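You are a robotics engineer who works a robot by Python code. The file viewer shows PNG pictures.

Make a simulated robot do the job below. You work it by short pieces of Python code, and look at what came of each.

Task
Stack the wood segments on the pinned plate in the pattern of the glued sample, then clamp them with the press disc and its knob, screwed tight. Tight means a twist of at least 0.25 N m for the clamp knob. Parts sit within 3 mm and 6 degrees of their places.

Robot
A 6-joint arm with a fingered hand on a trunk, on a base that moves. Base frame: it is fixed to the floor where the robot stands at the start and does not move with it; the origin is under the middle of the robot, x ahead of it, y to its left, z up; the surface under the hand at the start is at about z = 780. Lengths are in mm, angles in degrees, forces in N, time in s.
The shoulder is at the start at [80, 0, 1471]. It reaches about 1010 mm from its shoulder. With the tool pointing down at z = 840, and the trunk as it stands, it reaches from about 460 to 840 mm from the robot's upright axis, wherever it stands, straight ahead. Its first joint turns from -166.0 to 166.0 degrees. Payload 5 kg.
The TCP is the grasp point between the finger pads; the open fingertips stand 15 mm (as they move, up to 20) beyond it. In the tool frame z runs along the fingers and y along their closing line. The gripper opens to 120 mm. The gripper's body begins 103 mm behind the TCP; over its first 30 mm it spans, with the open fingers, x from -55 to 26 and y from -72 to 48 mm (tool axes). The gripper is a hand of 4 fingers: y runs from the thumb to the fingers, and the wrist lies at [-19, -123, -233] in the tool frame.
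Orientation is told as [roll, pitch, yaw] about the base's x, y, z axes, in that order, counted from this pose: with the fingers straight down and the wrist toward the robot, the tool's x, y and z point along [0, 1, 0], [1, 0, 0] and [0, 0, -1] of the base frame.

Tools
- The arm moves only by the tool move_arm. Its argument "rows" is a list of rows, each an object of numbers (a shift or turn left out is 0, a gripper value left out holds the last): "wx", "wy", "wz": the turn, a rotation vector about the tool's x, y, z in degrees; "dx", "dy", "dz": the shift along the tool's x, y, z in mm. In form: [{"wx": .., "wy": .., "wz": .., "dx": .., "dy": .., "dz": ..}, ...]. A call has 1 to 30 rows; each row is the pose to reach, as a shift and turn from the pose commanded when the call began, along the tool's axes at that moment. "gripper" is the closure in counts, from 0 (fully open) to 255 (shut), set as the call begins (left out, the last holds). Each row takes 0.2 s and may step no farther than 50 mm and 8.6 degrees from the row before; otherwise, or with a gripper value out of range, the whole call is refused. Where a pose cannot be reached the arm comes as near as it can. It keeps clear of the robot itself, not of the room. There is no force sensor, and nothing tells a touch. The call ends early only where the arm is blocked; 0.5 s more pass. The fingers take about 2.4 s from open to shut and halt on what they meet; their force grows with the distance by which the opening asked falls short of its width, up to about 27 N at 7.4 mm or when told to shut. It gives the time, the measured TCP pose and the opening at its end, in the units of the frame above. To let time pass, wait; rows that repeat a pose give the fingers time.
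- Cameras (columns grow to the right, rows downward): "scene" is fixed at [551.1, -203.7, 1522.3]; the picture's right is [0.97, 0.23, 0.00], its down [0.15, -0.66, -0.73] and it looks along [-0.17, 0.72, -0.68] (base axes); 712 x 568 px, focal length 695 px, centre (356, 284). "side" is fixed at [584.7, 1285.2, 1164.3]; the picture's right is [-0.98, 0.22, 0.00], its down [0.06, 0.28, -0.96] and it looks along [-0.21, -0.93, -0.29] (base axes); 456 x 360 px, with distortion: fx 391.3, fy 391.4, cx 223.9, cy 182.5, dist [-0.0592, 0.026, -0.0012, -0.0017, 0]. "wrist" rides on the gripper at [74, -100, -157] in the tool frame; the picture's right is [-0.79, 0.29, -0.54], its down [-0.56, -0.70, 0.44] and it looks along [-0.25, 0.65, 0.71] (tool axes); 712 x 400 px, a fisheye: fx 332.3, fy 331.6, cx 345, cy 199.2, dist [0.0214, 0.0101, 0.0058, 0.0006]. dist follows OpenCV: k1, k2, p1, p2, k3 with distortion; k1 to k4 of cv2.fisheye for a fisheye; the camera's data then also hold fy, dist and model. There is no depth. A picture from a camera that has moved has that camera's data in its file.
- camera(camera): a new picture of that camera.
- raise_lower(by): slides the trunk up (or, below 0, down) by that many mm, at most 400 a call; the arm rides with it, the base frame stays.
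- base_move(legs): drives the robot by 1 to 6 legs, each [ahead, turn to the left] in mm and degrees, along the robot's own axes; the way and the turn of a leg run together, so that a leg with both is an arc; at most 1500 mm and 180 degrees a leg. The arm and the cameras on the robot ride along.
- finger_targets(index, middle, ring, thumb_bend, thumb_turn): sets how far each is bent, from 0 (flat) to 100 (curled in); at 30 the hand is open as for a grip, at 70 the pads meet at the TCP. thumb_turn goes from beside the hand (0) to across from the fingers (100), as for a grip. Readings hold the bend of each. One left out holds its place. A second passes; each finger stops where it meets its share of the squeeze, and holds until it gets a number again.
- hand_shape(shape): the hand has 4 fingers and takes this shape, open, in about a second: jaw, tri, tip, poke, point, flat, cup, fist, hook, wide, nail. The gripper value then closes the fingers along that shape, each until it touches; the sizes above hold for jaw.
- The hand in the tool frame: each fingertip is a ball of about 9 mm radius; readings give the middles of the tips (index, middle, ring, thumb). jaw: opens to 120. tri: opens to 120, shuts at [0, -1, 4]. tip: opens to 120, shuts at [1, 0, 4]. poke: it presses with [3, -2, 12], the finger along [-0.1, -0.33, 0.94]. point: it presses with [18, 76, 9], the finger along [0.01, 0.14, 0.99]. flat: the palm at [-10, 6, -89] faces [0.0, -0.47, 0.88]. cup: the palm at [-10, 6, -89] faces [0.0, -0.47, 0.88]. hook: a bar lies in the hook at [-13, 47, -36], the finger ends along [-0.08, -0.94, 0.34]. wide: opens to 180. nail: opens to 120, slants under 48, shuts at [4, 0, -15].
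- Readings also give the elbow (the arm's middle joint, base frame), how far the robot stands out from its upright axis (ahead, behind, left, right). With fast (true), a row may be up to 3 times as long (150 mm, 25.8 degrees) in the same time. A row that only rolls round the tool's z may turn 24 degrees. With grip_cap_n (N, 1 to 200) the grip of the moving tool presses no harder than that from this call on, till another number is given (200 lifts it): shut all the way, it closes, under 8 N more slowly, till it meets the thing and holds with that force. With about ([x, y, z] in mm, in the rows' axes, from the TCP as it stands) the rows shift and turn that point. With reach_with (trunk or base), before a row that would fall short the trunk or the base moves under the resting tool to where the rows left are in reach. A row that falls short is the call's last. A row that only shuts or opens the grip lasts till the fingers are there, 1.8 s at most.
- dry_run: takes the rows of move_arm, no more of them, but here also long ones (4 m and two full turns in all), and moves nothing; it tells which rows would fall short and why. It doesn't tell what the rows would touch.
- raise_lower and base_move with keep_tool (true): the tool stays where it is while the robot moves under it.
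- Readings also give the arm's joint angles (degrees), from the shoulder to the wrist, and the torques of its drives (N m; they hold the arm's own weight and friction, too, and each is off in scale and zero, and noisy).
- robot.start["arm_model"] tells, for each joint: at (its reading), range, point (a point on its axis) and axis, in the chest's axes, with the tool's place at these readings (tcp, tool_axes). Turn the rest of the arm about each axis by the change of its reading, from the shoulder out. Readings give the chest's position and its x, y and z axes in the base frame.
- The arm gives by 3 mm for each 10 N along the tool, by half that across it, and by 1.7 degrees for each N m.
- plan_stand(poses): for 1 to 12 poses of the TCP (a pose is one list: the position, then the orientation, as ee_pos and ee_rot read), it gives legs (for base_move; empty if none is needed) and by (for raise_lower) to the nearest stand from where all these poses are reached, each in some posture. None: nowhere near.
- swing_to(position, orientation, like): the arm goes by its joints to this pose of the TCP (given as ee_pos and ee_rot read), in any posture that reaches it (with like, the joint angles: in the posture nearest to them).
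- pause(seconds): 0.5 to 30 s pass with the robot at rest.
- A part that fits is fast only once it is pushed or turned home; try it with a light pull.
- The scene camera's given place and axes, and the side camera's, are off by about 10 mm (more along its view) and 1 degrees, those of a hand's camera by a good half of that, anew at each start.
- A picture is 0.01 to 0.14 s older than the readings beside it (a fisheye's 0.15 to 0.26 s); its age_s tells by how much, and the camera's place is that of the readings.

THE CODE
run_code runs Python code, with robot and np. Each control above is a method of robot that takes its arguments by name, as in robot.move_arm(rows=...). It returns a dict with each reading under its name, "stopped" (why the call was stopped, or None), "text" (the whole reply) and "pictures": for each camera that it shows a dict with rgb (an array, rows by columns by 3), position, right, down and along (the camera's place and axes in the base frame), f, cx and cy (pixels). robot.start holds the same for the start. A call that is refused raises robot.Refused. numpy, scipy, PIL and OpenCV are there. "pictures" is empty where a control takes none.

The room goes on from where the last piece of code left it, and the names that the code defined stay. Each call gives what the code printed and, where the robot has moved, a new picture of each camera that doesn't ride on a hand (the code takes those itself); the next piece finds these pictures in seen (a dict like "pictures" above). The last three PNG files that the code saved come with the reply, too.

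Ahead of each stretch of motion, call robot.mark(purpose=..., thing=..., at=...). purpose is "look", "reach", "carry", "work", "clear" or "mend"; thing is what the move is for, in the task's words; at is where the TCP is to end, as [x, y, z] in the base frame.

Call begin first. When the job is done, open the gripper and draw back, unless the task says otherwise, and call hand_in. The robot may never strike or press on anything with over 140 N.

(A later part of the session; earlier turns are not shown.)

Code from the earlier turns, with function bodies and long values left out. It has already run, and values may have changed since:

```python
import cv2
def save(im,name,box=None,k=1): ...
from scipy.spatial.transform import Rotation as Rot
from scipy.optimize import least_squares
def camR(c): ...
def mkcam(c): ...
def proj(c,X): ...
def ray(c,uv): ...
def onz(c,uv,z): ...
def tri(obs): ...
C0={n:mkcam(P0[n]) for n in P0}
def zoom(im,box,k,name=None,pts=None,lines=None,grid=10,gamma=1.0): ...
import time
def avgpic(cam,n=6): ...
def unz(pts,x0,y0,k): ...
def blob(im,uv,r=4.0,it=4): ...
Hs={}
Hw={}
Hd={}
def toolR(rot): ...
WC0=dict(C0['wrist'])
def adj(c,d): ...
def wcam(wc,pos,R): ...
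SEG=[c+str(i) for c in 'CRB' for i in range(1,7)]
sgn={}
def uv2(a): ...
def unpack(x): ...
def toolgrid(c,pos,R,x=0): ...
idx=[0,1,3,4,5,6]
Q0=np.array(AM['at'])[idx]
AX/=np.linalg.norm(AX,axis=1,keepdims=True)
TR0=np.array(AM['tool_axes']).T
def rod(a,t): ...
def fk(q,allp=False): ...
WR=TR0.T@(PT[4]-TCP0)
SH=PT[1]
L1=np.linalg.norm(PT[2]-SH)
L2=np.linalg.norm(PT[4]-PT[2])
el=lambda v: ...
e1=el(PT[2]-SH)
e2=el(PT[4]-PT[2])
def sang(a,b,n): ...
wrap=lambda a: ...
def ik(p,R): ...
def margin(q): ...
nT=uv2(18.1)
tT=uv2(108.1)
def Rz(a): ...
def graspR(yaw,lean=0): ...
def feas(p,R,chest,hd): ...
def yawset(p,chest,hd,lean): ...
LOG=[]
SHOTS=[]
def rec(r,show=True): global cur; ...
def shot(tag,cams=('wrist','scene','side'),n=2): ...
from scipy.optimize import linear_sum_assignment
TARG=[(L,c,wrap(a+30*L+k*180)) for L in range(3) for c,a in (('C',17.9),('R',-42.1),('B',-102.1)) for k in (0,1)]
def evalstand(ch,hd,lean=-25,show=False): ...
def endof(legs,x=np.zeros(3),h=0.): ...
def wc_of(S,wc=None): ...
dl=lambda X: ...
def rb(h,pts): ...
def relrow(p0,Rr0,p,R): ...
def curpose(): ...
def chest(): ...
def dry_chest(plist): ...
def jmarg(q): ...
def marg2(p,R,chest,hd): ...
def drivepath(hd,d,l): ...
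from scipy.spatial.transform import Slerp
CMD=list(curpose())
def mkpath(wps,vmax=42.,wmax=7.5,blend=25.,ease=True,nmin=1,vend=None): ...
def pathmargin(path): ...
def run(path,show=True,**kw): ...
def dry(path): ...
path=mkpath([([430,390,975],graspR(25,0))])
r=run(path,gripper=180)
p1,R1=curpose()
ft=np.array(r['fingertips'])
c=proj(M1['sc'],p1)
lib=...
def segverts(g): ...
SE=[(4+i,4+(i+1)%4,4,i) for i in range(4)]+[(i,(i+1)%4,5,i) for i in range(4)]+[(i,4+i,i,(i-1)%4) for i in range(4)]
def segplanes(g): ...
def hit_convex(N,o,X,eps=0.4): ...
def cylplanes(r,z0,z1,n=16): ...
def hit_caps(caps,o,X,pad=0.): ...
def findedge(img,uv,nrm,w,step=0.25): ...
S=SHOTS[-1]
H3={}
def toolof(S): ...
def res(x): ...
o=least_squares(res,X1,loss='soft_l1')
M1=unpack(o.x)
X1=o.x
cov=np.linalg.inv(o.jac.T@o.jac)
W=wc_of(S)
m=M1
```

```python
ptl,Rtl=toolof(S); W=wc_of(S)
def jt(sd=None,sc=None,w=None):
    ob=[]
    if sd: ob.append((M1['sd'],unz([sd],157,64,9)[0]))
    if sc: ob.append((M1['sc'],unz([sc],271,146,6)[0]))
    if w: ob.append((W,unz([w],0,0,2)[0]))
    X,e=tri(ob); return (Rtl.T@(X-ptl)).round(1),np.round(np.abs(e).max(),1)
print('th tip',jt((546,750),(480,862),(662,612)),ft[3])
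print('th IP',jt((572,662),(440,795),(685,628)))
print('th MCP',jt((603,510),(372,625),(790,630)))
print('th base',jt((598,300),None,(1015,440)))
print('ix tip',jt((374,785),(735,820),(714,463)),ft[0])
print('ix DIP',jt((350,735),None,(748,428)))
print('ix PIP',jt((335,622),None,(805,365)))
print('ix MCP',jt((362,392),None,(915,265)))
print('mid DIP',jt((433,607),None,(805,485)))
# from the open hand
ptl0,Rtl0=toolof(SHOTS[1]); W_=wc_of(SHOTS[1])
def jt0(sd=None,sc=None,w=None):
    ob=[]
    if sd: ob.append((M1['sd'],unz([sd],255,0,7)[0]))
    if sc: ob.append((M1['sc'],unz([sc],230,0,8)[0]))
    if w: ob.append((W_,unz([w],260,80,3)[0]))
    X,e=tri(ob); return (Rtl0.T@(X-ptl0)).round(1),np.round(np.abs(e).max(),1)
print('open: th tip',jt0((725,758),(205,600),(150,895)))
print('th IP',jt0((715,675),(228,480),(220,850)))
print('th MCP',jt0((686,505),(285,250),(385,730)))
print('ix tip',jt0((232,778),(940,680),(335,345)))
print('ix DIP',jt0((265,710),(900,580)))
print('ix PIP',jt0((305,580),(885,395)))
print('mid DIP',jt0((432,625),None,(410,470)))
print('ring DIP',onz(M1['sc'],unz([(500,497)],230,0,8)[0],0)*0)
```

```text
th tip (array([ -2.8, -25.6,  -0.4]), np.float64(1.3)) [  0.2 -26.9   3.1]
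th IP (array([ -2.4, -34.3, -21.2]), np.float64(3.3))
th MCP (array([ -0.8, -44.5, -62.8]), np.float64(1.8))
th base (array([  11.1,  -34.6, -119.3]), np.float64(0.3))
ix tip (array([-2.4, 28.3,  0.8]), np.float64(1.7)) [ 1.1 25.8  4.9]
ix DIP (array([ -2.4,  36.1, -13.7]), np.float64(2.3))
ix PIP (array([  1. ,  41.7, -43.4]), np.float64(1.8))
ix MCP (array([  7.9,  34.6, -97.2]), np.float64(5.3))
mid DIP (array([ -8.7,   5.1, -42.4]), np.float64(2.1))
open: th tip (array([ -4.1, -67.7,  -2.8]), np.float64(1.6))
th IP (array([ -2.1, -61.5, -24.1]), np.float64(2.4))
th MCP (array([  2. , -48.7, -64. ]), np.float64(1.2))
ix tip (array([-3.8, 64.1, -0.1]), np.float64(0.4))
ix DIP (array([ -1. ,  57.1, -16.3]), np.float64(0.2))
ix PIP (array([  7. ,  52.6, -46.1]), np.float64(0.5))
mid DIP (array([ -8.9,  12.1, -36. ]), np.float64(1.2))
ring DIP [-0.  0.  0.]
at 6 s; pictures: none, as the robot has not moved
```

```python
lib=r'''
def handcaps(tips=None,o=None):
    A=np.array
    if tips is None: ix=A([1,o/2+9.3,4.9]); th=A([0.2,-o/2-10.3,3.1])
    else: ix=A(tips[0]); th=A(tips[3])
    ut=(-th[1]-27)/43.; ui=(ix[1]-26)/37.
    ip=th+A([0.5,-9+15*ut,-21]); mc=A([2.5,-45-4*ut,-59]); bs=A([12,-37,-112.])
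    dip=ix+A([1,8-15*ui,-16]); pip=A([5+3*ui,41+11*ui,-40]); mcp=A([12,31,-90.])
    C=[(th,ip,10,11.5),(ip,mc,11.5,13),(mc,bs,13.5,18),(ix,dip,9,9.7),(dip,pip,9.7,10.5),(pip,mcp,10.5,10.5)]
    for x,y0,zd in ((-11,6,-36),(-33,2,-43)):
        m_,p_,d_,t_=A([x,35,-90.]),A([x,40,-38.]),A([x,y0,zd+0.]),A([x,y0-10,zd-20.])
        C+=[(m_,p_,10.5,10.5),(p_,d_,10.5,9.7),(d_,t_,9.7,9)]
    for x in (10,-16,-40): C.append((A([x,18,-96.]),A([x*0.6-8,-52,-142.]),19,21))
    C+=[(A([-19,-62,-152.]),A([-19,-123,-233.]),42,45),(A([-5,-70,-165.]),A([74,-100,-157.]),12,22)]
    return C
def capsworld(C,p,R): return [(p+R@a,p+R@b,ra,rb) for a,b,ra,rb in C]
def armcaps(r):
    cp=np.array(r['chest position']); cR=np.array(r['chest axes']).T; q=np.array(r['joint angles'])[idx]
    pts=[cp+cR@x for x in fk(q,True)[2]]
    return [(pts[1],pts[2],60,60),(pts[2],pts[4],62,48)]
def rv(d): 
    n=np.linalg.norm(d)
    return np.eye(3) if n<1e-12 else rod(np.asarray(d)/n,n)
def adj(c,d):
    c=dict(c); c['p']=c['p']+d[:3]; c['R']=rv(d[3:6])@c['R']; return c
def tool_at(P,k):
    p,R=SHOTS[k]['tool']; d=P['t%d'%k]; return p+d[:3],rv(d[3:])@R
def cam_at(P,k,c):
    if c=='scene': return adj(C0['scene'],P['sc'])
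    if c=='side': return adj(C0['side'],P['sd'])
    return wcam(adj(WC0,P['wc']),*tool_at(P,k))
def cam_keys(k,c): return ['sc'] if c=='scene' else ['sd'] if c=='side' else ['wc','t%d'%k]
def objpose(P,k,st):
    t=st[0]
    if t=='mat': a=P[st[1]]; return np.array([a[0],a[1],P['zm'][0]]),Rz(a[2])
    if t=='smp':
        a=P['smp']; an=a[2]+st[2]; return np.array([a[0],a[1],P['zm'][0]+st[1]*P['g'][4]])+P['Rp'][0]*np.cos(np.radians(15))*uv2(an),Rz(an)
    if t=='plate': a=P['pl']; return np.array([a[0],a[1],P['zm'][0]+P['plg'][1]]),Rz(a[2])
    if t=='ring':
        a=P['pl']; an=a[2]+st[2]; p=np.array([a[0],a[1],P['zm'][0]+P['plg'][1]+st[1]*P['g'][4]])+P['Rp'][0]*np.cos(np.radians(15))*uv2(an); R=Rz(an)
        d=P[st[3]]; return p+R@d[:3],R@rv(d[3:])
    if t=='held':
        p,R=tool_at(P,k); hp,hR=HELD0[st[1]]; d=P[st[1]]; return p+R@(hp+hR@d[:3]),R@hR@rv(d[3:])
def objkeys(k,st):
    t=st[0]
    return {'mat':lambda:[st[1],'zm'],'smp':lambda:['smp','zm','Rp'],'plate':lambda:['pl','zm','plg'],'ring':lambda:['pl','zm','plg','Rp',st[3]],'held':lambda:[st[1],'t%d'%k]}[t]()
def circ(r,z,a,c=(0,0)): return np.c_[c[0]+r*np.cos(a),c[1]+r*np.sin(a),np.full(len(a),z)]
def ctan(a): return np.c_[-np.sin(a),np.cos(a),np.zeros(len(a))]
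def pinxy(P): return P['Rp'][0]*np.array([uv2(15+30*i)[:2] for i in range(12)])
def samples(P,kind,o,ppm,name,cam):
    """-> list of (fn(P)->local points, tangents, sigma scale); o: camera in the local frame"""
    out=[]; ds=2.0/ppm
    if kind=='seg':
        g=P['g']; V=segverts(g); N=segplanes(g); Fr=(N[:,:3]@o-N[:,3])/np.linalg.norm(o); I=[];J=[];F=[];Wt=[]
        for i,j,f1,f2 in SE:
            if max(Fr[f1],Fr[f2])<0.03: continue
            thin=[f for f in (f1,f2) if 0<Fr[f]<2.2/(ppm*18)]
            if thin: continue
            L=np.linalg.norm(V[j]-V[i]); d=(V[j]-V[i])/L; Lp=L*ppm*np.linalg.norm(np.cross(d,o/np.linalg.norm(o)))
            n=int((Lp-4)/2)
            if n<1: continue
            I+=[i]*n;J+=[j]*n;F+=list((2+(np.arange(n)+0.5)/n*(Lp-4))/Lp); Wt+=[1.6 if f1==5 else 1.]*n
        I=np.array(I,int);J=np.array(J,int);F=np.array(F)[:,None]
        if len(I): out.append((lambda P,I=I,J=J,F=F:(lambda V:V[I]*(1-F)+V[J]*F)(segverts(P['g'])),V[J]-V[I],np.array(Wt),2.0))
        if Fr[4]*ppm*6.5>3.0:
            a=np.arange(10)*np.pi/5; ci={'scene':0,'side':1,'wrist':2}[cam]
            for sg in (-1,1): out.append((lambda P,sg=sg,a=a,ci=ci:circ(P['rh'][ci],P['g'][4],a,(0,sg*P['Rp'][0]*0.258819)),ctan(a),np.full(10,3. if name[0]=='C' else 1.3),1.3))
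    elif kind=='plate':
        g=P['plg']; n=int(2*np.pi*g[0]/ds/1.5); a=np.arange(n)*2*np.pi/n
        out.append((lambda P,a=a:circ(P['plg'][0],0,a),ctan(a),np.full(n,2.),2.0))
        ab=a[(np.cos(a)*o[0]+np.sin(a)*o[1]-g[0])/np.linalg.norm(o)*g[1]*ppm>3]
        if len(ab): out.append((lambda P,a=ab:circ(P['plg'][0],-P['plg'][1],a),ctan(ab),np.full(len(ab),2.5),2.0))
        xy=pinxy(P); II=[];U=[];Z=[]
        for i in range(13):
            c=xy[i] if i<12 else np.zeros(2); v=o[:2]-c; u=np.array([-v[1],v[0]])/np.linalg.norm(v)
            H=g[3] if i<12 else g[5]-20; sn=np.linalg.norm(v)/np.linalg.norm(o); n=int((H-9)*ppm*sn/2)
            for sg in (-1,1):
                for z in np.linspace(3,H-6,max(n,0)): II.append(i);U.append(sg*u);Z.append(z)
        II=np.array(II);U=np.array(U);Z=np.array(Z)
        out.append((lambda P,II=II,U=U,Z=Z:np.c_[np.vstack([pinxy(P),[0,0]])[II]+U*np.where(II<12,P['plg'][2],P['plg'][4])[:,None],Z],np.tile([0,0,1.],(len(Z),1)),np.full(len(Z),1.5),1.3))
    elif kind=='disc':
        g=P['Dg']; n=int(2*np.pi*g[0]/ds/1.5); a=np.arange(n)*2*np.pi/n; fr=(np.cos(a)*o[0]+np.sin(a)*o[1]-g[0])/np.linalg.norm(o)
        at=a[(fr<0)|(fr*g[1]*ppm>2.5)]; out.append((lambda P,a=at:circ(P['Dg'][0],P['Dg'][1],a),ctan(at),np.full(len(at),2.),2.0))
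        ab=a[fr*g[1]*ppm>2.5]
        if len(ab): out.append((lambda P,a=ab:circ(P['Dg'][0],0,a),ctan(ab),np.full(len(ab),2.5),1.5))
        n=int(2*np.pi*g[2]/ds); a=np.arange(n)*2*np.pi/n
        out.append((lambda P,a=a:circ(P['Dg'][2],P['Dg'][3],a),ctan(a),np.full(n,2.5),2.0))
        a=np.arange(10)*np.pi/5; out.append((lambda P,a=a:circ(P['Dg'][4],P['Dg'][3],a),ctan(a),np.full(10,2.),1.5))
    elif kind=='board':
        f=np.linspace(-0.97,0.97,60); A_=np.vstack([np.c_[f,f*0+sg] for sg in (-1,1)]+[np.c_[f*0+sg,f] for sg in (-1,1)])
        T=np.vstack([np.tile([1.,0,0],(120,1)),np.tile([0,1.,0],(120,1))])
        out.append((lambda P,A_=A_:np.c_[A_*P['bg'],np.zeros(len(A_))],T,np.full(240,2.),2.0))
    return out
GKEYS={'seg':['g','rh','Rp'],'plate':['plg','Rp'],'disc':['Dg'],'board':['bg']}
def bodies(P,kind):
    if kind=='seg': return [segplanes(P['g'])]
    if kind=='plate': return [cylplanes(P['plg'][0]-1,-P['plg'][1],0,24)]
    if kind=='disc': return [cylplanes(P['Dg'][0]-1,0,P['Dg'][1],24),cylplanes(P['Dg'][2]-0.5,0,P['Dg'][3])]
    if kind=='knob': return [cylplanes(21,8,25,8),cylplanes(11,0,8,8)]
    return []
def img_of(k,c):
    d=SHOTS[k][c]
    if 'lin' not in d: d['lin']=(255*(d['f32']/255.)**GAM).astype(np.float32)
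    return d['lin']
def build(P,k,c,only=None,wscale=1.,thr=9.):
    S=SHOTS[k]; cam=cam_at(P,k,c); img=img_of(k,c); objs=S['objs']; blocks=[]; Hh,Ww=img.shape[:2]
    poses={n:objpose(P,k,st) for n,(kind,st) in objs.items()}
    bod={n:bodies(P,objs[n][0]) for n in objs}
    tp,tR=tool_at(P,k); HC=handcaps(S['r']['fingertips']) if S['r']['shape']=='tip' else handcaps(S['r']['fingertips'])+[(np.array(t),np.array([t[0],35,-80.]),14,14) for t in S['r']['fingertips'][1:3]]
    caps=capsworld(HC[:-2] if c=='wrist' else HC,tp,tR)+([] if c=='wrist' else armcaps(S['r']))
    pp,pR=poses['plate']; g=P['plg']
    pincaps=[(pp+pR@[*xy,0],pp+pR@[*xy,g[3]-g[2]],g[2],g[2]) for xy in pinxy(P)]+[(pp,pp+[0,0,g[5]-2],g[4],g[4])]
    for n,(kind,st) in objs.items():
        if kind=='knob' or (only is not None and n not in only): continue
        p,R=poses[n]; o=R.T@(cam['p']-p); ppm=cam['f']/np.linalg.norm(o); u0=proj(cam,p)
        if kind!='board' and (u0[0]<-60 or u0[0]>Ww+60 or u0[1]<-60 or u0[1]>Hh+60): continue
        fs=[];UV=[];NR=[];SG=[]
        for fn,T,sg,w in samples(P,kind,o,ppm,n,c):
            X=fn(P)@R.T+p; uv=proj(cam,X); t=proj(cam,X+0.1*(T/np.linalg.norm(T,axis=1,keepdims=True))@R.T)-uv; t/=np.linalg.norm(t,axis=1,keepdims=True)+1e-12; nr=np.c_[-t[:,1],t[:,0]]
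            ok=(uv[:,0]>5)&(uv[:,0]<Ww-6)&(uv[:,1]>5)&(uv[:,1]<Hh-6)
            if c=='wrist': ok&=np.hypot(uv[:,0]-345,uv[:,1]-199)<375
            if not ok.any(): continue
            for m in objs:
                if m==n and kind=='seg': continue
                pm,Rm=poses[m]
                if objs[m][0]=='seg':
                    D=X-cam['p']; D=D/np.linalg.norm(D,axis=1,keepdims=True)
                    if np.linalg.norm(np.cross(D,pm-cam['p']),axis=1).min()>45: continue
                for N in bod[m]: ok&=~hit_convex(N,Rm.T@(cam['p']-pm),(X-pm)@Rm,1.0)
            if not ok.any(): continue
            ok&=~hit_caps(caps,cam['p'],X-(X-cam['p'])/np.linalg.norm(X-cam['p'],axis=1,keepdims=True)*(4 if st[0]=='held' else 0),1.5 if st[0]=='held' else 4.)
            if np.linalg.norm(p-pp)<260 or kind=='board':
                D=(X-cam['p']); D/=np.linalg.norm(D,axis=1,keepdims=True)
                ok&=~hit_caps(pincaps,cam['p'],X-D*(9 if kind=='plate' else 3),1.2/ppm)
            if not ok.any(): continue
            d,gs=findedge(img,uv,nr,w*wscale); ok&=gs>thr*(0.6 if kind=='plate' else 1)
            if not ok.any(): continue
            fs.append((fn,ok)); UV.append((uv+d[:,None]*nr)[ok]); NR.append(nr[ok]); SG.append((0.25*sg*np.sqrt(1+(25/np.maximum(gs,1))**2))[ok])
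        if not fs: continue
        UV=np.vstack(UV);NR=np.vstack(NR);SG=np.concatenate(SG)
        def f(P,fs=fs,UV=UV,NR=NR,SG=SG,st=st,k=k,c=c):
            p,R=objpose(P,k,st); X=np.vstack([fn(P)[ok] for fn,ok in fs])@R.T+p
            return ((proj(cam_at(P,k,c),X)-UV)*NR).sum(1)/SG
        blocks.append(dict(f=f,keys=list(dict.fromkeys(cam_keys(k,c)+objkeys(k,st)+GKEYS[kind])),k=k,c=c,n=n,UV=UV,SG=SG,rob=True))
    return blocks
def solve(P,blocks,free,its=4,cov=False):
    off={};n=0
    for kx in free: off[kx]=n; n+=len(P[kx])
    for it in range(its):
        H=np.eye(n)*1e-6; b=np.zeros(n)
        for kx in free:
            if kx in PRI:
                mu,sg=PRI[kx]; i=np.arange(len(P[kx]))+off[kx]; H[i,i]+=1/np.square(sg); b[i]-=(P[kx]-mu)/np.square(sg)
        for B in blocks:
            ks=[kx for kx in B['keys'] if kx in off]
            if not ks: continue
            r=B['f'](P)
            if 'J' not in B or B.get('ks')!=ks or it==0:
                J=[]
                for kx in ks:
                    for j in range(len(P[kx])):
                        P[kx][j]+=1e-3; J.append((B['f'](P)-r)/1e-3); P[kx][j]-=1e-3
                B['J']=np.array(J).T; B['ks']=ks
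            J=B['J']; w=1/(1+(r/1.5)**2) if B.get('rob') else np.ones(len(r))
            if B.get('rob'): w=w*0.35
            i=np.concatenate([np.arange(len(P[kx]))+off[kx] for kx in ks])
            H[np.ix_(i,i)]+=J.T@(J*w[:,None]); b[i]-=J.T@(w*r)
        dx=np.linalg.solve(H,b)
        for kx in free: P[kx]+=dx[off[kx]:off[kx]+len(P[kx])]
    sd=np.sqrt(np.diag(np.linalg.inv(H)))
    return {kx:sd[off[kx]:off[kx]+len(P[kx])] for kx in free}
def stats(P,blocks):
    d={}
    for B in blocks:
        if 'UV' in B: d.setdefault((B['k'],B['c']),[]).append(B['f'](P)*B['SG'])
    return {k:(len(np.concatenate(v)),round(float(np.median(np.abs(np.concatenate(v)))),2)) for k,v in d.items()}
def wire(P,k,c,only=None):
    cam=cam_at(P,k,c); L=[]
    for n,(kind,st) in SHOTS[k]['objs'].items():
        if only is not None and n not in only: continue
        p,R=objpose(P,k,st); T=lambda X:proj(cam,np.asarray(X,float)@R.T+p); a=np.linspace(0,2*np.pi,25)
        if kind=='seg':
            V=segverts(P['g']); N=segplanes(P['g']); Fr=N[:,:3]@(R.T@(cam['p']-p))-N[:,3]
            L+=[T(V[[i,j]]) for i,j,f1,f2 in SE if max(Fr[f1],Fr[f2])>0]
            L+=[T(circ(3.3,P['g'][4],a,(0,sg*P['Rp'][0]*0.258819))) for sg in (-1,1)]
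        elif kind=='plate':
            g=P['plg']; L.append(T(circ(g[0],0,np.linspace(0,2*np.pi,80)))); L+=[T([[*xy,0],[*xy,g[3]]]) for xy in pinxy(P)]; L+=[T([[0,0,0],[0,0,g[5]]]),T(circ(g[4],g[5],a))]
        elif kind=='disc':
            g=P['Dg']; L+=[T(circ(g[0],g[1],np.linspace(0,2*np.pi,80))),T(circ(g[2],g[3],a)),T(circ(g[4],g[3],a))]
    return L
'''
exec(lib); open('lib2.py','w').write(lib)
GAM=1.0; HELD0={}
A_=lambda *a:np.array(a,float)
P=dict(sc=X1[:6].copy(),sd=X1[6:12].copy(),wc=X1[12:18].copy(),zm=A_(X1[18]-18),g=A_(11,11,33,20.5,18),rh=A_(3.3,3.3,3.3),Rp=A_(48.9),smp=A_(X1[21],X1[22],X1[23]-75),pl=A_(411.3,407.4,17.7),plg=A_(75,16,2.5,52,4,95),D=A_(X1[24],X1[25],0),Dg=A_(62,6,18,24.5,4.6),K=A_(592.9,427,0),bg=A_(200,300))
for n in SEG: P[n]=M1['seg'][n].copy()
cs=onz(M1['sc'],np.array([[280.5,212.5],[501,199.5],[626.5,494.5],[289,525.5]]),P['zm'][0]); P['board']=A_(*cs.mean(0)[:2],17.8); P['bg']=A_(np.linalg.norm(cs[1]-cs[0])/2,np.linalg.norm(cs[2]-cs[1])/2)
PRI=dict(sc=(0,A_(8,8,8,.7,.7,.7)),sd=(0,A_(8,8,8,.7,.7,.7)),wc=(0,A_(4,4,4,.4,.4,.4)),plg=(P['plg'].copy(),A_(5,3,1,.01,1,.01)),Dg=(P['Dg'].copy(),A_(5,2,3,3,1)),rh=(3.3,A_(.5,.5,.5)),D=(P['D'].copy(),A_(20,20,.01)))
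OBJ={n:('seg',('mat',n)) for n in SEG}
for L,c,a in TARG: OBJ['%ss%d_%d'%(c,L,round(a))]=('seg',('smp',L,round(a-17.9)))
OBJ.update(plate=('plate',('plate',)),disc=('disc',('mat','D')),knob=('knob',('mat','K')),board=('board',('mat','board')))
def reg(k):
    S=SHOTS[k]; S['tool']=toolof(S); S['objs']=dict(OBJ); P['t%d'%k]=np.zeros(6); PRI['t%d'%k]=(0,A_(.5,.5,.5,.1,.1,.1))
for k in range(len(SHOTS)): reg(k)
zoom(SHOTS[0]['scene']['rgb'],(270,190,640,535),3,'a.png',lines=wire(P,0,'scene',SEG+['plate','disc']),grid=0)
zoom(SHOTS[3]['wrist']['rgb'],(0,0,420,400),3,'b.png',lines=wire(P,3,'wrist',SEG+['plate','disc']),grid=0)
```

```text
at 6 s; pictures: a.png, b.png
```

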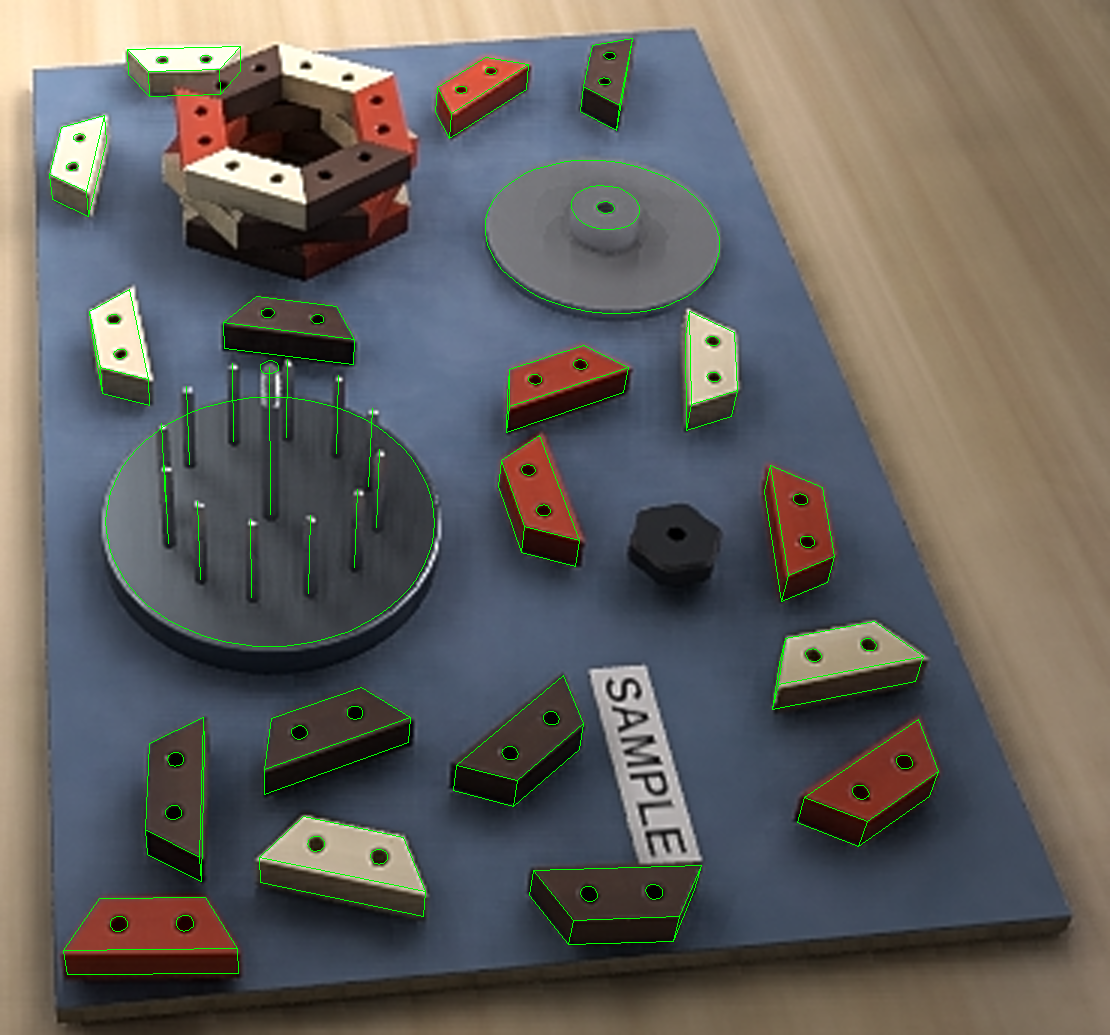

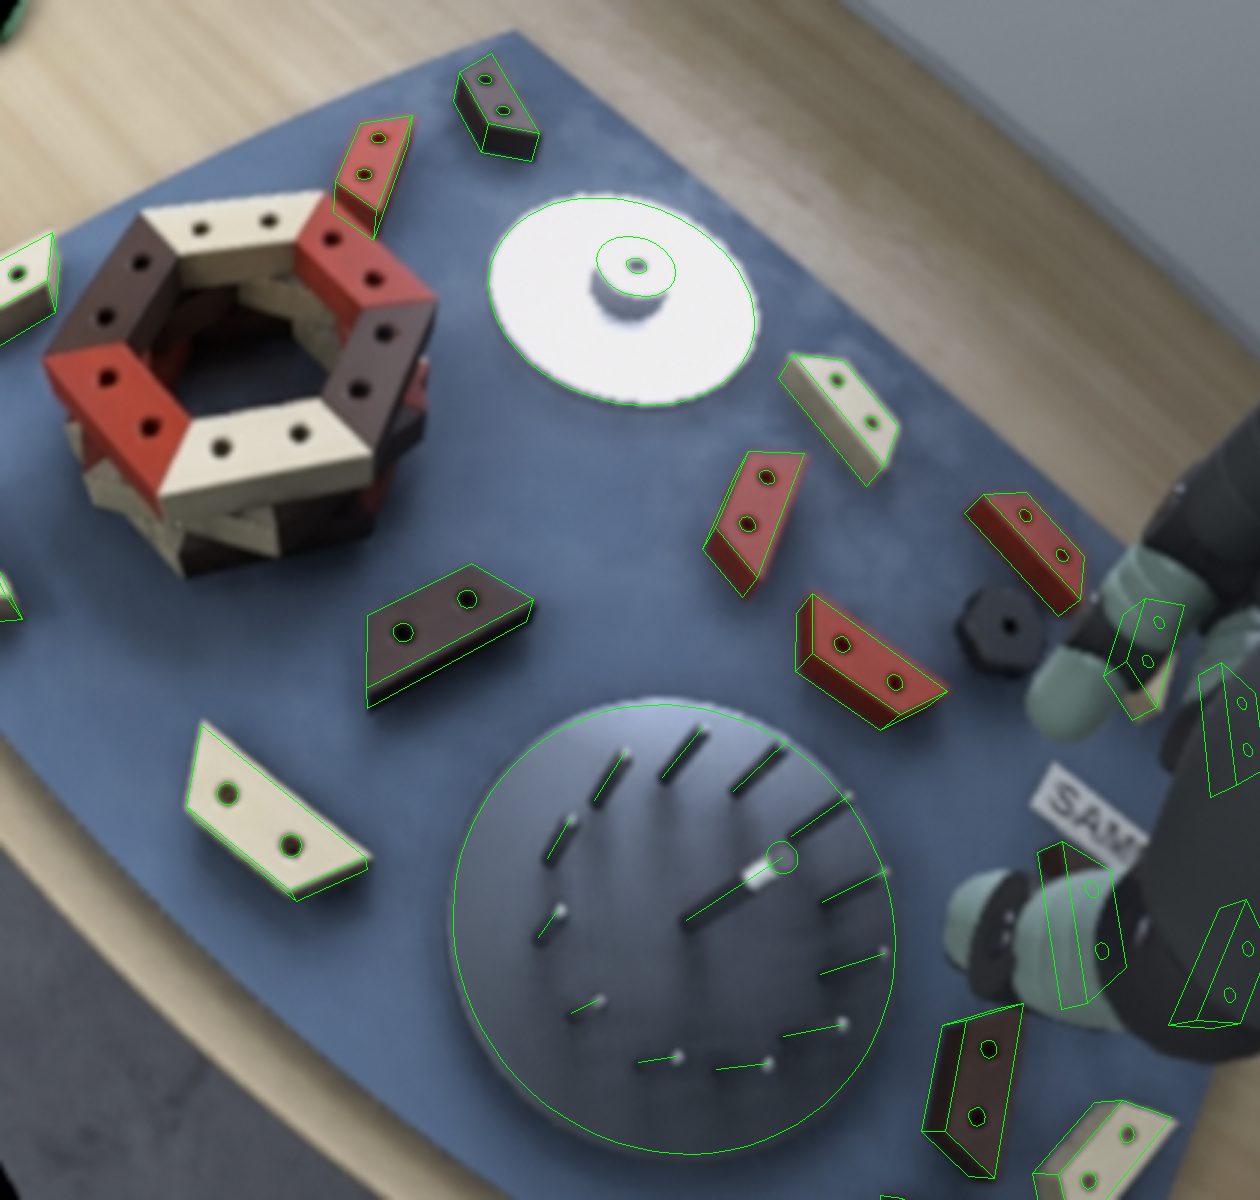

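```python
import copy
P['plg'][0]=77; P['plg'][1]=15; PRI['plg']=(P['plg'].copy(),A_(5,3,1,.01,1,.01))
VIEWS=[(0,'scene'),(0,'side'),(1,'wrist'),(2,'wrist'),(3,'wrist')]
FREE=['sc','sd','wc','zm','g','rh','Rp','smp','pl','plg','D','Dg','bg','board']+SEG+['t1','t2','t3']
Pinit=copy.deepcopy(P); out={}
for GAM in (1.0,2.2):
    t0=time.time(); P=copy.deepcopy(Pinit)
    for S in SHOTS:
        for c in ('wrist','scene','side'): S[c].pop('lin',None)
    for ws in (1.3,1,0.8):
        BL=sum([build(P,k,c,wscale=ws,thr=9 if GAM==1 else 5) for k,c in VIEWS],[]); sd=solve(P,BL,FREE,4)
    print(GAM,time.time()-t0,stats(P,BL))
    for kx in FREE[:14]+FREE[-3:]: print(kx,P[kx],sd[kx])
    out[GAM]=copy.deepcopy(P)
```

```text
1.0 18.453761339187622 {(0, 'scene'): (2339, 0.14), (0, 'side'): (1152, 0.18), (1, 'wrist'): (1165, 0.19), (2, 'wrist'): (320, 0.35), (3, 'wrist'): (1925, 0.2)}
sc [-11.43  -6.5   13.42  -0.15  -0.51  -0.75] [2.19 2.09 3.38 0.04 0.08 0.07]
sd [ 3.23 -1.68 -2.86 -0.23  0.01  0.06] [1.97 1.79 3.33 0.04 0.11 0.04]
wc [-1.49  0.8   2.62  0.15 -0.19 -0.06] [1.75 1.61 3.27 0.08 0.08 0.1 ]
zm [796.34] [3.34]
g [12.76 11.46 34.46 20.53 17.94] [0.06 0.06 0.08 0.07 0.04]
rh [3.56 3.3  3.13] [0.07 0.5  0.05]
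Rp [48.95] [0.09]
smp [369.47 648.11  17.66] [1.5  1.61 0.11]
pl [409.23 407.19  17.59] [1.53 1.66 0.15]
plg [77.52 15.37  2.74 52.    3.96 95.  ] [0.15 0.24 0.05 0.01 0.19 0.01]
D [539.59 646.18   0.  ] [1.48 1.53 0.01]
Dg [62.45  8.08 18.19 23.9   3.83] [0.17 0.24 0.33 0.31 0.28]
bg [199.69 299.64] [0.33 0.47]
board [477.02 507.66  17.65] [1.49 1.59 0.11]
t1 [-0.1   0.06  0.12  0.   -0.01  0.05] [0.47 0.47 0.38 0.06 0.07 0.06]
t2 [-0.03 -0.14 -0.33 -0.13 -0.05 -0.05] [0.48 0.48 0.45 0.07 0.08 0.07]
t3 [ 0.16  0.11  0.16  0.11  0.06 -0.02] [0.48 0.48 0.38 0.06 0.07 0.06]
2.2 18.480422019958496 {(0, 'scene'): (2123, 0.13), (0, 'side'): (1145, 0.18), (1, 'wrist'): (1118, 0.17), (2, 'wrist'): (293, 0.38), (3, 'wrist'): (1766, 0.2)}
sc [-12.04  -6.86  13.24  -0.16  -0.55  -0.82] [2.26 2.12 3.4  0.04 0.09 0.08]
sd [ 4.7  -1.18 -2.41 -0.2  -0.07  0.06] [2.02 1.83 3.34 0.05 0.11 0.04]
wc [-1.56  1.06  2.66  0.2  -0.17 -0.14] [1.76 1.66 3.28 0.08 0.08 0.1 ]
zm [795.79] [3.35]
g [12.55 11.25 34.37 20.54 18.05] [0.07 0.07 0.08 0.08 0.05]
rh [3.9  3.3  3.85] [0.08 0.5  0.06]
Rp [49.02] [0.1]
smp [369.59 648.25  17.59] [1.54 1.62 0.11]
pl [409.09 407.09  17.61] [1.58 1.67 0.17]
plg [77.4  15.87  2.93 52.    4.1  95.  ] [0.17 0.29 0.07 0.01 0.28 0.01]
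D [539.69 646.08   0.  ] [1.52 1.55 0.01]
Dg [62.13  8.17 17.86 24.19  4.32] [0.18 0.25 0.33 0.33 0.28]
bg [199.8  299.73] [0.35 0.49]
board [477.17 507.87  17.58] [1.54 1.6  0.11]
t1 [-0.09  0.05  0.05  0.01 -0.03  0.07] [0.47 0.47 0.39 0.07 0.07 0.07]
t2 [-0.05 -0.16 -0.31 -0.08 -0.06 -0.1 ] [0.48 0.48 0.46 0.07 0.08 0.07]
t3 [0.17 0.14 0.21 0.05 0.09 0.02] [0.48 0.48 0.39 0.07 0.07 0.07]
at 6 s; pictures: none, as the robot has not moved
```

```python
GAM=1.5; P=out[2.2]
for S in SHOTS:
    for c in ('wrist','scene','side'): S[c].pop('lin',None)
GP=A_(0.7,0,4.0); HG=12.0
GAX=A_(1.0,43.3,1.6); GAX/=np.linalg.norm(GAX)
RAL=Rot.align_vectors([[0,1,0]],[GAX])[0].as_matrix()   # turns the pinch line onto y
def grasp_in_seg(typ,lean,s_=0.,hg=None):
    """tool pose in the segment's frame"""
    R=graspR(180*typ,lean)@RAL; p=A_(0.65,s_,HG if hg is None else hg)-R@GP; return p,R
def spheres(C):
    X=[];r=[]
    for a,b,ra,rb in C:
        n=max(2,int(np.linalg.norm(b-a)/3)); t=np.linspace(0,1,n); X.append(a+t[:,None]*(b-a)); r.append(ra+t*(rb-ra))
    return np.vstack(X),np.concatenate(r)
def d_vcyl(X,c,r,z0,z1):
    dr=np.hypot(X[:,0]-c[0],X[:,1]-c[1])-r; dz=np.maximum(X[:,2]-z1,z0-X[:,2])
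    return np.where((dr<0)&(dz<0),np.maximum(dr,dz),np.hypot(np.maximum(dr,0),np.maximum(dz,0)))
def d_seg(X,p,R):
    Y=(X-p)@R; V=segverts(P['g'])[:4,:2]; N=segplanes(P['g'])[:4]
    ins=(Y[:,:2]@N[:,:2].T-N[:,3]).max(1); dd=[]
    for i in range(4):
        a,b=V[i],V[(i+1)%4]; t=np.clip((Y[:,:2]-a)@(b-a)/((b-a)@(b-a)),0,1); dd.append(np.linalg.norm(Y[:,:2]-a-t[:,None]*(b-a),axis=1))
    d2=np.where(ins<0,ins,np.min(dd,0)); dz=np.maximum(Y[:,2]-18,-Y[:,2])
    return np.where((d2<0)&(dz<0),np.maximum(d2,dz),np.hypot(np.maximum(d2,0),np.maximum(dz,0)))
AP=49*np.cos(np.radians(15))
def placeclear(typ,lean,s_,zb,o=31):
    p,R=grasp_in_seg(typ,lean,s_); X,r=spheres(handcaps(o=o)); X=X@R.T+p+[AP,0,zb]
    rodc=(d_vcyl(X,(0,0),4,0,95)-r).min()
    pin=min((d_vcyl(X,49*uv2(15+30*i),2.8,0,52)-r).min() for i in range(12))
    return rodc,pin
for typ in (0,1):
  for s_ in (0,6):
    print('type',typ,'s',s_,' (rod/pin clearance for the segment bottom at 0, 9, 18, 27, 36, 42)')
    for lean in (-40,-35,-30,-25,-20,-15,15,20,25,30,35):
        ss=s_*(1 if typ==0 else -1)*(-np.sign(lean))
        print('  ',lean,' '.join('%5.1f/%5.1f '%placeclear(typ,lean,ss,zb) for zb in (0,9,18,27,36,42)))
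```

```text
type 0 s 0  (rod/pin clearance for the segment bottom at 0, 9, 18, 27, 36, 42)
   -40   2.7/ -6.1    2.7/ -1.5    2.7/  6.8    2.7/ 12.4    2.7/ 15.4    2.7/ 15.4 
   -35   1.8/ -7.6    1.8/ -0.7    1.8/  8.1    1.8/ 15.4    1.8/ 15.4    1.8/ 15.4 
   -30   0.8/ -6.8    0.8/  0.4    0.8/  9.2    0.8/ 15.4    0.8/ 15.4    0.8/ 15.4 
   -25  -0.2/ -4.2   -0.2/  2.0   -0.2/ 10.4   -0.2/ 15.4   -0.2/ 15.4   -0.2/ 15.4 
   -20  -1.3/ -1.4   -1.3/  4.0   -1.3/ 11.8   -1.3/ 15.4   -1.3/ 15.4   -1.3/ 15.4 
   -15  -2.8/  0.3   -2.8/  5.0   -2.8/ 12.5   -2.8/ 15.3   -2.8/ 15.3   -2.8/ 15.4 
   15  -5.4/ -2.1   -5.4/ -0.8   -5.4/  6.0   -5.4/ 14.3   -5.4/ 15.3   -5.4/ 15.4 
   20  -2.8/  0.6   -2.8/  1.0   -2.8/  5.9   -2.8/ 13.4   -2.8/ 15.3   -2.8/ 15.4 
   25  -1.2/ -0.8   -1.2/  3.3   -1.2/  6.4   -1.2/ 12.8   -1.2/ 15.3   -1.2/ 15.4 
   30  -0.2/ -1.8   -0.2/  2.1   -0.2/  6.8   -0.2/ 12.4   -0.2/ 15.3   -0.2/ 15.4 
   35   0.9/ -0.6    0.9/  1.1    0.9/  5.1    0.9/ 10.2    0.9/ 15.3    0.9/ 15.4 
type 0 s 6  (rod/pin clearance for the segment bottom at 0, 9, 18, 27, 36, 42)
   -40   6.7/ -4.7    6.7/ -2.3    6.7/  2.4    6.7/  8.1    6.7/ 13.2    6.7/ 13.3 
   -35   6.0/ -4.2    6.0/  0.6    6.0/  5.8    6.0/ 11.0    6.0/ 13.2    6.0/ 13.3 
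   -30   5.2/ -6.6    5.2/  0.5    5.2/  9.1    5.2/ 13.2    5.2/ 13.2    5.2/ 13.3 
   -25   4.1/ -7.2    4.1/  0.9    4.1/  9.8    4.1/ 13.2    4.1/ 13.2    4.1/ 13.3 
   -20   2.8/ -5.7    2.8/  1.7    2.8/ 10.4    2.8/ 13.2    2.8/ 13.2    2.8/ 13.3 
   -15   1.5/ -3.1    1.5/  2.9    1.5/ 11.2    1.5/ 13.2    1.5/ 13.2    1.5/ 13.3 
   15  -0.3/  2.1   -0.3/  4.2   -0.3/  9.3   -0.3/ 13.3   -0.3/ 13.3   -0.3/ 13.4 
   20   1.6/  0.5    1.6/  4.9    1.6/  9.5    1.6/ 13.3    1.6/ 13.3    1.6/ 13.4 
   25   2.9/ -0.1    2.9/  3.5    2.9/  7.9    2.9/ 13.3    2.9/ 13.3    2.9/ 13.4 
   30   4.2/  1.2    4.2/  3.1    4.2/  6.7    4.2/ 12.1    4.2/ 13.3    4.2/ 13.4 
   35   5.2/  1.5    5.2/  3.8    5.2/  6.1    5.2/ 10.4    5.2/ 13.3    5.2/ 13.4 
type 1 s 0  (rod/pin clearance for the segment bottom at 0, 9, 18, 27, 36, 42)
   -40  -4.1/ -7.2   -4.1/ -1.9   -4.1/  6.2   -4.1/ 12.8    0.2/ 15.4    5.0/ 15.5 
   -35  -3.6/ -8.8   -3.6/ -1.0   -3.6/  8.0   -3.6/ 15.4    0.4/ 15.4    3.2/ 15.5 
   -30  -2.4/ -7.8   -2.4/  0.2   -2.4/  9.1   -1.7/ 15.4    0.1/ 15.4    0.5/ 15.5 
   -25  -2.5/ -4.9   -2.5/  1.7   -2.5/ 10.2   -2.5/ 15.4   -2.5/ 15.4   -1.7/ 15.5 
   -20  -4.2/ -1.6   -4.2/  3.7   -4.2/ 11.6   -4.2/ 15.4   -4.2/ 15.4   -3.0/ 15.5 
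   -15  -4.6/ -0.1   -4.6/  4.7   -4.6/ 12.3   -4.6/ 15.4   -4.6/ 15.4   -3.3/ 15.5 
   15  -2.1/-11.2   -2.1/ -8.4   -2.1/  0.5   -2.1/  9.5   -2.1/ 15.4   -1.8/ 15.4 
   20   0.6/-12.1    0.6/-12.1    0.6/ -3.5    0.6/  5.5    0.6/ 14.5    0.6/ 15.4 
   25   2.4/-10.5    2.4/-10.5    2.4/ -7.7    2.4/  1.3    2.4/ 10.3    2.4/ 15.4 
   30   3.3/ -9.0    3.3/ -9.0    3.3/ -8.6    3.3/ -2.9    3.3/  6.0    3.3/ 11.9 
   35   4.0/-11.2    4.0/-11.2    4.0/ -7.1    4.0/ -6.0    4.0/  1.8    4.0/  7.6 
type 1 s 6  (rod/pin clearance for the segment bottom at 0, 9, 18, 27, 36, 42)
   -40  -1.8/-10.3   -1.8/ -4.2   -1.8/  2.3   -1.8/  8.7    1.7/ 13.3    6.4/ 13.4 
   -35  -3.8/ -6.4   -3.8/ -0.1   -3.8/  5.9   -3.8/ 11.8    0.2/ 13.3    5.4/ 13.4 
   -30  -3.9/ -7.6   -3.9/  0.2   -3.9/  9.1   -3.9/ 13.3   -0.2/ 13.3    4.9/ 13.4 
   -25  -2.5/ -8.1   -2.5/  0.8   -2.5/  9.7   -2.3/ 13.3    0.5/ 13.3    2.3/ 13.4 
   -20  -1.2/ -6.5   -1.2/  1.4   -1.2/ 10.3   -1.2/ 13.3   -1.2/ 13.3   -0.3/ 13.4 
   -15  -3.4/ -3.7   -3.4/  2.6   -3.4/ 11.0   -3.4/ 13.3   -3.4/ 13.3   -2.3/ 13.4 
   15   2.6/ -9.7    2.6/ -8.1    2.6/  0.6    2.6/  9.5    2.6/ 13.2    2.6/ 13.3 
   20   4.9/ -9.3    4.9/ -7.1    4.9/ -2.6    4.9/  5.9    4.9/ 13.2    4.9/ 13.3 
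   25   6.0/-11.6    6.0/ -8.9    6.0/ -4.0    6.0/  2.6    6.0/ 11.1    6.0/ 13.3 
   30   6.8/-10.1    6.8/-10.1    6.8/ -2.7    6.8/  0.2    6.8/  7.6    6.8/ 13.1 
   35   7.6/-11.7    7.6/ -8.4    7.6/ -4.7    7.6/ -0.8    7.6/  4.5    7.6/  9.5
at 6 s; pictures: none, as the robot has not moved
```

```python
SPH={}
def placeclear(typ,lean,s_,zb,o=31):
    if o not in SPH: SPH[o]=spheres(handcaps(o=o))
    p,R=grasp_in_seg(typ,lean,s_); X,r=SPH[o]; X=X@R.T+p+[AP,0,zb]
    rodc=(d_vcyl(X,(0,0),4,0,95)-r).min()
    pin=min((d_vcyl(X,49*uv2(15+30*i),2.8,0,52)-r).min() for i in range(12))
    return rodc,pin
def minz(typ,lean,s_,need=2.5):
    z=None
    for zb in range(44,-1,-2):
        if min(placeclear(typ,lean,s_,zb))<need: break
        z=zb
    return z
leans=list(range(-30,31,5))
for typ in (0,1):
    print('type',typ,'lean',' '.join('%9d'%l for l in leans))
    for sx in (-14,-12,-10,-8,-5,5,8,10,12,14):   # shift of the pinch toward the tool's +x
        ss=sx*(1 if typ==0 else -1)
        print('   sx %3d  '%sx,' '.join('%4s(%3.0f)'%(minz(typ,l,ss),placeclear(typ,l,ss,20)[0]) for l in leans))
```

```text
type 0 lean       -30       -25       -20       -15       -10        -5         0         5        10        15        20        25        30
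   sx -14   None( -7) None( -8) None(-10) None(-13) None(-16) None(-12) None( -7) None( -1)    2(  4)    2(  7)    0(  8)    0(  9)   12( 11)
   sx -12   None( -6) None( -7) None( -9) None(-12) None(-16) None(-14) None( -9) None( -3) None(  2)    4(  5)    4(  6)    0(  8)    8(  9)
   sx -10   None( -5) None( -6) None( -8) None(-10) None(-14) None(-16) None(-11) None( -5) None(  0)    2(  3)    4(  5)    4(  6)    2(  7)
   sx  -8   None( -4) None( -5) None( -6) None( -9) None(-12) None(-16) None(-12) None( -7) None( -2) None(  1)    6(  3)    6(  4)    2(  6)
   sx  -5   None( -2) None( -3) None( -4) None( -6) None( -9) None(-14) None(-15) None(-10) None( -5) None( -1) None(  1) None(  2)    8(  3)
   sx   5     12(  4)   12(  3) None(  2) None(  1) None( -1) None( -4) None(-10) None(-15) None(-15) None(-10) None( -7) None( -4) None( -3)
   sx   8     12(  7)   12(  6)   12(  4)   10(  3) None(  1) None( -1) None( -7) None(-12) None(-16) None(-12) None( -9) None( -6) None( -5)
   sx  10     12(  8)   12(  7)   12(  6)   10(  5)   10(  3) None(  0) None( -5) None(-10) None(-15) None(-14) None(-10) None( -8) None( -6)
   sx  12     16( 10)   10(  9)   12(  8)   12(  6)   10(  5) None(  2) None( -3) None( -8) None(-13) None(-16) None(-12) None( -9) None( -7)
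   sx  14     18( 11)   12( 10)   10(  9)   12(  8)   12(  6)   10(  4) None( -1) None( -6) None(-11) None(-16) None(-13) None(-10) None( -8)
type 1 lean       -30       -25       -20       -15       -10        -5         0         5        10        15        20        25        30
   sx -14   None( -4) None( -3) None( -4) None( -6) None( -5) None( -3) None( -1)   14(  3)   16(  6)   18(  9)   18( 11)   20( 12)   22( 13)
   sx -12   None( -5) None( -4) None( -3) None( -5) None( -6) None( -4) None( -2) None(  1)   16(  4)   20(  8)   20(  9)   22( 10)   22( 11)
   sx -10   None( -5) None( -4) None( -3) None( -4) None( -6) None( -5) None( -3) None( -1)   18(  3)   20(  6)   22(  8)   24(  9)   26( 10)
   sx  -8   None( -4) None( -5) None( -4) None( -3) None( -5) None( -6) None( -4) None( -2) None(  1)   20(  4)   24(  6)   26(  7)   30(  8)
   sx  -5   None( -3) None( -4) None( -4) None( -3) None( -4) None( -5) None( -5) None( -4) None( -1) None(  2)   24(  4)   28(  5)   32(  6)
   sx   5     40( -4) None( -2) None( -2) None( -4) None( -5) None( -4) None( -2) None( -5) None( -6) None( -5) None( -3) None( -1) None(  1)
   sx   8     40( -4)   40( -3) None( -1) None( -2) None( -4) None( -5) None( -4) None( -3) None( -5) None( -6) None( -5) None( -2) None( -1)
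   sx  10     40( -4)   42( -4)   44( -2) None( -1) None( -3) None( -5) None( -4) None( -3) None( -4) None( -5) None( -5) None( -4) None( -2)
   sx  12     40( -3)   42( -4)   42( -3) None( -1) None( -2) None( -4) None( -5) None( -4) None( -3) None( -5) None( -6) None( -5) None( -3)
   sx  14     40( -3)   42( -4)   42( -4)   42( -2) None( -1) None( -3) None( -5) None( -4) None( -3) None( -4) None( -5) None( -5) None( -4)
at 6 s; pictures: none, as the robot has not moved
```

```python
HAX=TR0.T@AX[5]
def vmarg(Wp,Hx,ch,hd):
    Q=Rz(-hd); w=(Wp-ch)@Q.T-SH; h=Hx@Q.T; d=np.linalg.norm(w,axis=-1); dd=np.clip(d,100,L1+L2-1e-3)
    g=np.arccos((dd*dd-L1*L1-L2*L2)/(2*L1*L2)); b=np.arctan2(L2*np.sin(g),L1+L2*np.cos(g)); rho=np.hypot(w[...,0],w[...,1]); e=np.arctan2(w[...,2],rho)-b; az=np.arctan2(w[...,1],w[...,0])
    f=np.stack([np.cos(e+g)*np.cos(az),np.cos(e+g)*np.sin(az),np.sin(e+g)],-1); j6=np.degrees(np.arccos((f*h).sum(-1)))
    q3=np.degrees(g)+Q0[2]-(e2-e1); q2=np.degrees(e)-e1+Q0[1]
    ex=80+L1*np.cos(e)*np.cos(az); ey=L1*np.cos(e)*np.sin(az)
    return np.min([115-j6,j6-15,(L1+L2-d-8)*0.5,147-q3,q2+66,np.maximum(ex-15,np.abs(ey)-200)*0.4,160-np.degrees(np.abs(az)),(rho-90)*0.3],0)
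GR=[(0,15,-11),(0,20,-10),(0,27,-9),(1,15,-11),(1,20,-10),(1,27,-9),(0,-15,10),(0,-25,9)]
def gpose(gr,p,R,hg=None):
    typ,lean,sx=gr; gp,gR=grasp_in_seg(typ,lean,sx*(1 if typ==0 else -1),hg); return p+R@gp,R@gR
def segpose(n): return objpose(P,0,('mat',n))
def targpose(L,a):
    an=P['pl'][2]+round((a-17.9)/30)*30
    return A_(*P['pl'][:2],P['zm'][0]+P['plg'][1]+18*L)+P['Rp'][0]*np.cos(np.radians(15))*uv2(an),Rz(an)
def pickclear(n,gr,present,o=36,stack=54):
    if o not in SPH: SPH[o]=spheres(handcaps(o=o))
    p,R=gpose(gr,*segpose(n)); X,r=SPH[o]; X=X@R.T+p; zm=P['zm'][0]; d={}
    for m_ in present:
        if m_!=n and np.linalg.norm(P[m_][:2]-P[n][:2])<200: d[m_]=(d_seg(X,*segpose(m_))-r).min()
    d['smp']=min((d_seg(X,*objpose(P,0,('smp',L,round(a-17.9))))-r).min() for L,c,a in TARG)
    d['plate']=min((d_vcyl(X,P['pl'],77.5,zm,zm+16)-r).min(),(d_vcyl(X,P['pl'],69,zm,zm+16+stack)-r).min(),(d_vcyl(X,P['pl'],4,zm,zm+111)-r).min())
    d['disc']=min((d_vcyl(X,P['D'],62,zm,zm+8)-r).min(),(d_vcyl(X,P['D'],18,zm,zm+24)-r).min())
    d['knob']=(d_vcyl(X,P['K'],21,zm,zm+25)-r).min()
    k=min(d,key=d.get); return d[k],k
PCL={(n,j):pickclear(n,gr,SEG) for n in SEG for j,gr in enumerate(GR)}
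for n in SEG: print(n,P[n].round(0),' '.join('%4.0f %-5s'%PCL[n,j] for j in range(len(GR))))
def wh(p,R,dz): return p+R@WR+[0,0,dz],R@HAX
PKW=np.array([[[wh(*gpose(gr,*segpose(n)),dz) for dz in (0,50)] for gr in GR] for n in SEG])
PLW=np.array([[[wh(*gpose(gr,*targpose(L,a)),dz) for dz in ((0 if gr[0]==0 or L==2 else 20-18*L),68-18*L)] for gr in GR] for L,c,a in TARG])
PKY=np.array([[wrap(P[n][2]+180*gr[0]) for gr in GR] for n in SEG]); PLY=np.array([[wrap(a+180*gr[0]) for gr in GR] for L,c,a in TARG])
PCA=np.array([[PCL[n,j][0] for j in range(len(GR))] for n in SEG])
SAME=np.array([[n[0]==c for n in SEG] for L,c,a in TARG])
GC=np.array([[ (25 if L==0 and gr[0]==1 else 0)+(30 if gr[1]<0 else 0)+(3 if gr[1]!=20 else 0) for gr in GR] for L,c,a in TARG])
def evalstand(ch,hd,dzs=(0,),show=False):
    pk=np.max([vmarg(PKW[...,0,:],PKW[...,1,:],ch+[0,0,z],hd).min(-1)-(4 if z else 0) for z in dzs],0); pl=vmarg(PLW[...,0,:],PLW[...,1,:],ch,hd).min(-1)
    mg=np.minimum(pk[None],pl[:,None]); dy=np.abs(PLY[:,None]-PKY[None])
    cst=np.where(mg<4,1000-mg*5,0)+np.maximum(0,14-mg)*4+dy*0.25+GC[:,None]+np.where(PCA<3,1000,0)[None]
    G=cst.argmin(-1); Cst=np.where(SAME,cst.min(-1),1e5); ii,jj=linear_sum_assignment(Cst)
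    if show:
        for i,j in zip(ii,jj): g=G[i,j]; print(TARG[i][:2],round(TARG[i][2]),SEG[j],GR[g],'yaw pick %.0f place %.0f'%(PKY[j,g],PLY[i,g]),'margins %.0f %.0f'%(pk[j,g],pl[i,g]),'clear %.0f'%PCA[j,g])
        return [(TARG[i],SEG[j],GR[G[i,j]]) for i,j in zip(ii,jj)]
    return Cst[ii,jj].sum()
out=[]
for hd in (0,18,40,60,80,100,120,140):
  for d in range(70,291,20):
    for l in range(260,621,30):
      ax=d*nT+l*tT-80*uv2(hd)
      if max((ax+Rz(hd)@[x,y,0])@nT for x in (-30,-200) for y in (-125,125))>350: continue
      for hz in (1550,1520,1490,1460,1430):
        out.append((round(evalstand(ax+[0,0,hz],hd)),hd,d,l,hz))
for o_ in sorted(out)[:15]: print(o_)
_,hd,d,l,hz=sorted(out)[0]; evalstand(d*nT+l*tT-80*uv2(hd)+[0,0,hz],hd,show=True);
```

```text
C1 [288. 736. 104.]   -2 smp     -2 smp     -5 smp     21 C2      18 C2      15 C2      22 C2      19 C2   
C2 [250. 641.   7.]    5 smp      5 smp      4 smp     -1 smp      0 smp      3 smp      6 smp      5 smp  
C3 [310. 505.  23.]  -10 plate  -15 plate  -20 plate   13 B2      13 B2      13 B2      15 B2      16 B2   
C4 [ 602.  550. -176.]   17 R2      16 R2      15 R2      -3 R2      -3 R2      -3 R2      -1 R2      -1 R2   
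C5 [665. 381. -65.]    2 R4       1 R4       1 R4      -3 R5      -3 R5      -3 R5      -1 R5      -1 R5   
C6 [475. 241. -91.]    2 B4       2 B4       1 B4      16 B5      15 B5      10 B5      13 B5      11 B5   
R1 [457. 751. -34.]   -1 smp     -5 smp     -9 smp     17 B1      16 B1      15 B1      19 B1      16 B1   
R2 [528. 525. -54.]    5 R3       5 R3      -5 plate   22 disc    20 C4      14 C4      20 disc    18 disc 
R3 [526. 446.  22.]    1 plate    2 plate   -0 knob     5 plate    6 plate    6 plate   -3 plate   -1 plate
R4 [ 648.  452. -171.]    9 knob     9 knob     9 knob    -9 knob    -9 knob    -9 knob    -6 knob    -7 knob 
R5 [682. 320. 136.]    6 C5       6 C5       6 C5      13 C5      13 C5      13 C5      16 C5      16 C5   
R6 [407. 194. -78.]    3 B3       3 B3       3 B3      -7 B3      -7 B3      -7 B3      -9 B3      -9 B3   
B1 [529. 778.  -1.]    2 R1       2 R1       2 R1      13 R1      13 R1      13 R1      11 R1      11 R1   
B2 [393. 537. -89.]   -5 smp     -5 smp     -4 smp      1 plate    1 plate    3 plate    7 smp      9 smp  
B3 [401. 256.  13.]    6 C6       6 C6       5 C6      -6 B4      -6 B4      -6 B4      -4 B4      -4 B4   
B4 [456. 299. -56.]    1 plate    3 C6       3 C6      -3 plate   -3 plate   -3 plate  -13 plate  -12 plate
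B5 [539. 310. 144.]   33 B4      32 B4      31 B4       7 B4       7 B4       6 B4       9 B4       7 B4   
B6 [583. 244. 104.]   25 R5      21 R5      15 R5      15 B5      15 B5      14 B5      18 B5      16 B5   
(4546, 40, 290, 620, 1460)
(4561, 40, 230, 620, 1430)
(4581, 40, 210, 620, 1430)
(4617, 40, 230, 620, 1460)
(5349, 60, 250, 620, 1430)
(5455, 60, 230, 620, 1430)
(5508, 40, 290, 620, 1490)
(5530, 40, 270, 620, 1460)
(5541, 60, 290, 560, 1520)
(5544, 60, 270, 590, 1490)
(5547, 40, 250, 620, 1460)
(5556, 60, 250, 590, 1490)
(5561, 60, 290, 590, 1490)
(5564, 60, 290, 590, 1520)
(5566, 60, 210, 590, 1430)
(0, 'C') 18 C2 (0, 20, -10) yaw pick 7 place 18 margins 20 19 clear 5
(0, 'C') -162 C4 (1, 15, -11) yaw pick 4 place 18 margins 41 12 clear -3
(0, 'R') -42 R6 (0, 20, -10) yaw pick -78 place -42 margins 18 25 clear 3
(0, 'R') 138 R5 (1, 20, -10) yaw pick -44 place -42 margins 19 26 clear 13
(0, 'B') -102 B2 (0, -15, 10) yaw pick -89 place -102 margins 10 15 clear 7
(0, 'B') 78 B1 (0, -25, 9) yaw pick -1 place 78 margins 38 7 clear 11
(1, 'C') 48 C3 (0, -15, 10) yaw pick 23 place 48 margins 23 22 clear 15
(1, 'C') -132 C5 (0, 20, -10) yaw pick -65 place -132 margins 25 21 clear 1
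(1, 'R') -12 R1 (0, -15, 10) yaw pick -34 place -12 margins 24 25 clear 19
(1, 'R') 168 R3 (1, 27, -9) yaw pick -158 place -12 margins 7 20 clear 6
(1, 'B') -72 B4 (0, 20, -10) yaw pick -56 place -72 margins 23 25 clear 3
(1, 'B') 108 B6 (1, 20, -10) yaw pick -76 place -72 margins 23 15 clear 15
(2, 'C') 78 C1 (0, -25, 9) yaw pick 104 place 78 margins 5 7 clear 19
(2, 'C') -102 C6 (0, -15, 10) yaw pick -91 place -102 margins 27 15 clear 13
(2, 'R') 18 R2 (0, 20, -10) yaw pick -54 place 18 margins 18 19 clear 5
(2, 'R') -162 R4 (1, 15, -11) yaw pick 9 place 18 margins 19 12 clear -9
(2, 'B') -42 B3 (0, 15, -11) yaw pick 13 place -42 margins 11 26 clear 6
(2, 'B') 138 B5 (1, 20, -10) yaw pick -36 place -42 margins 23 26 clear 7
at 6 s; pictures: none, as the robot has not moved
```

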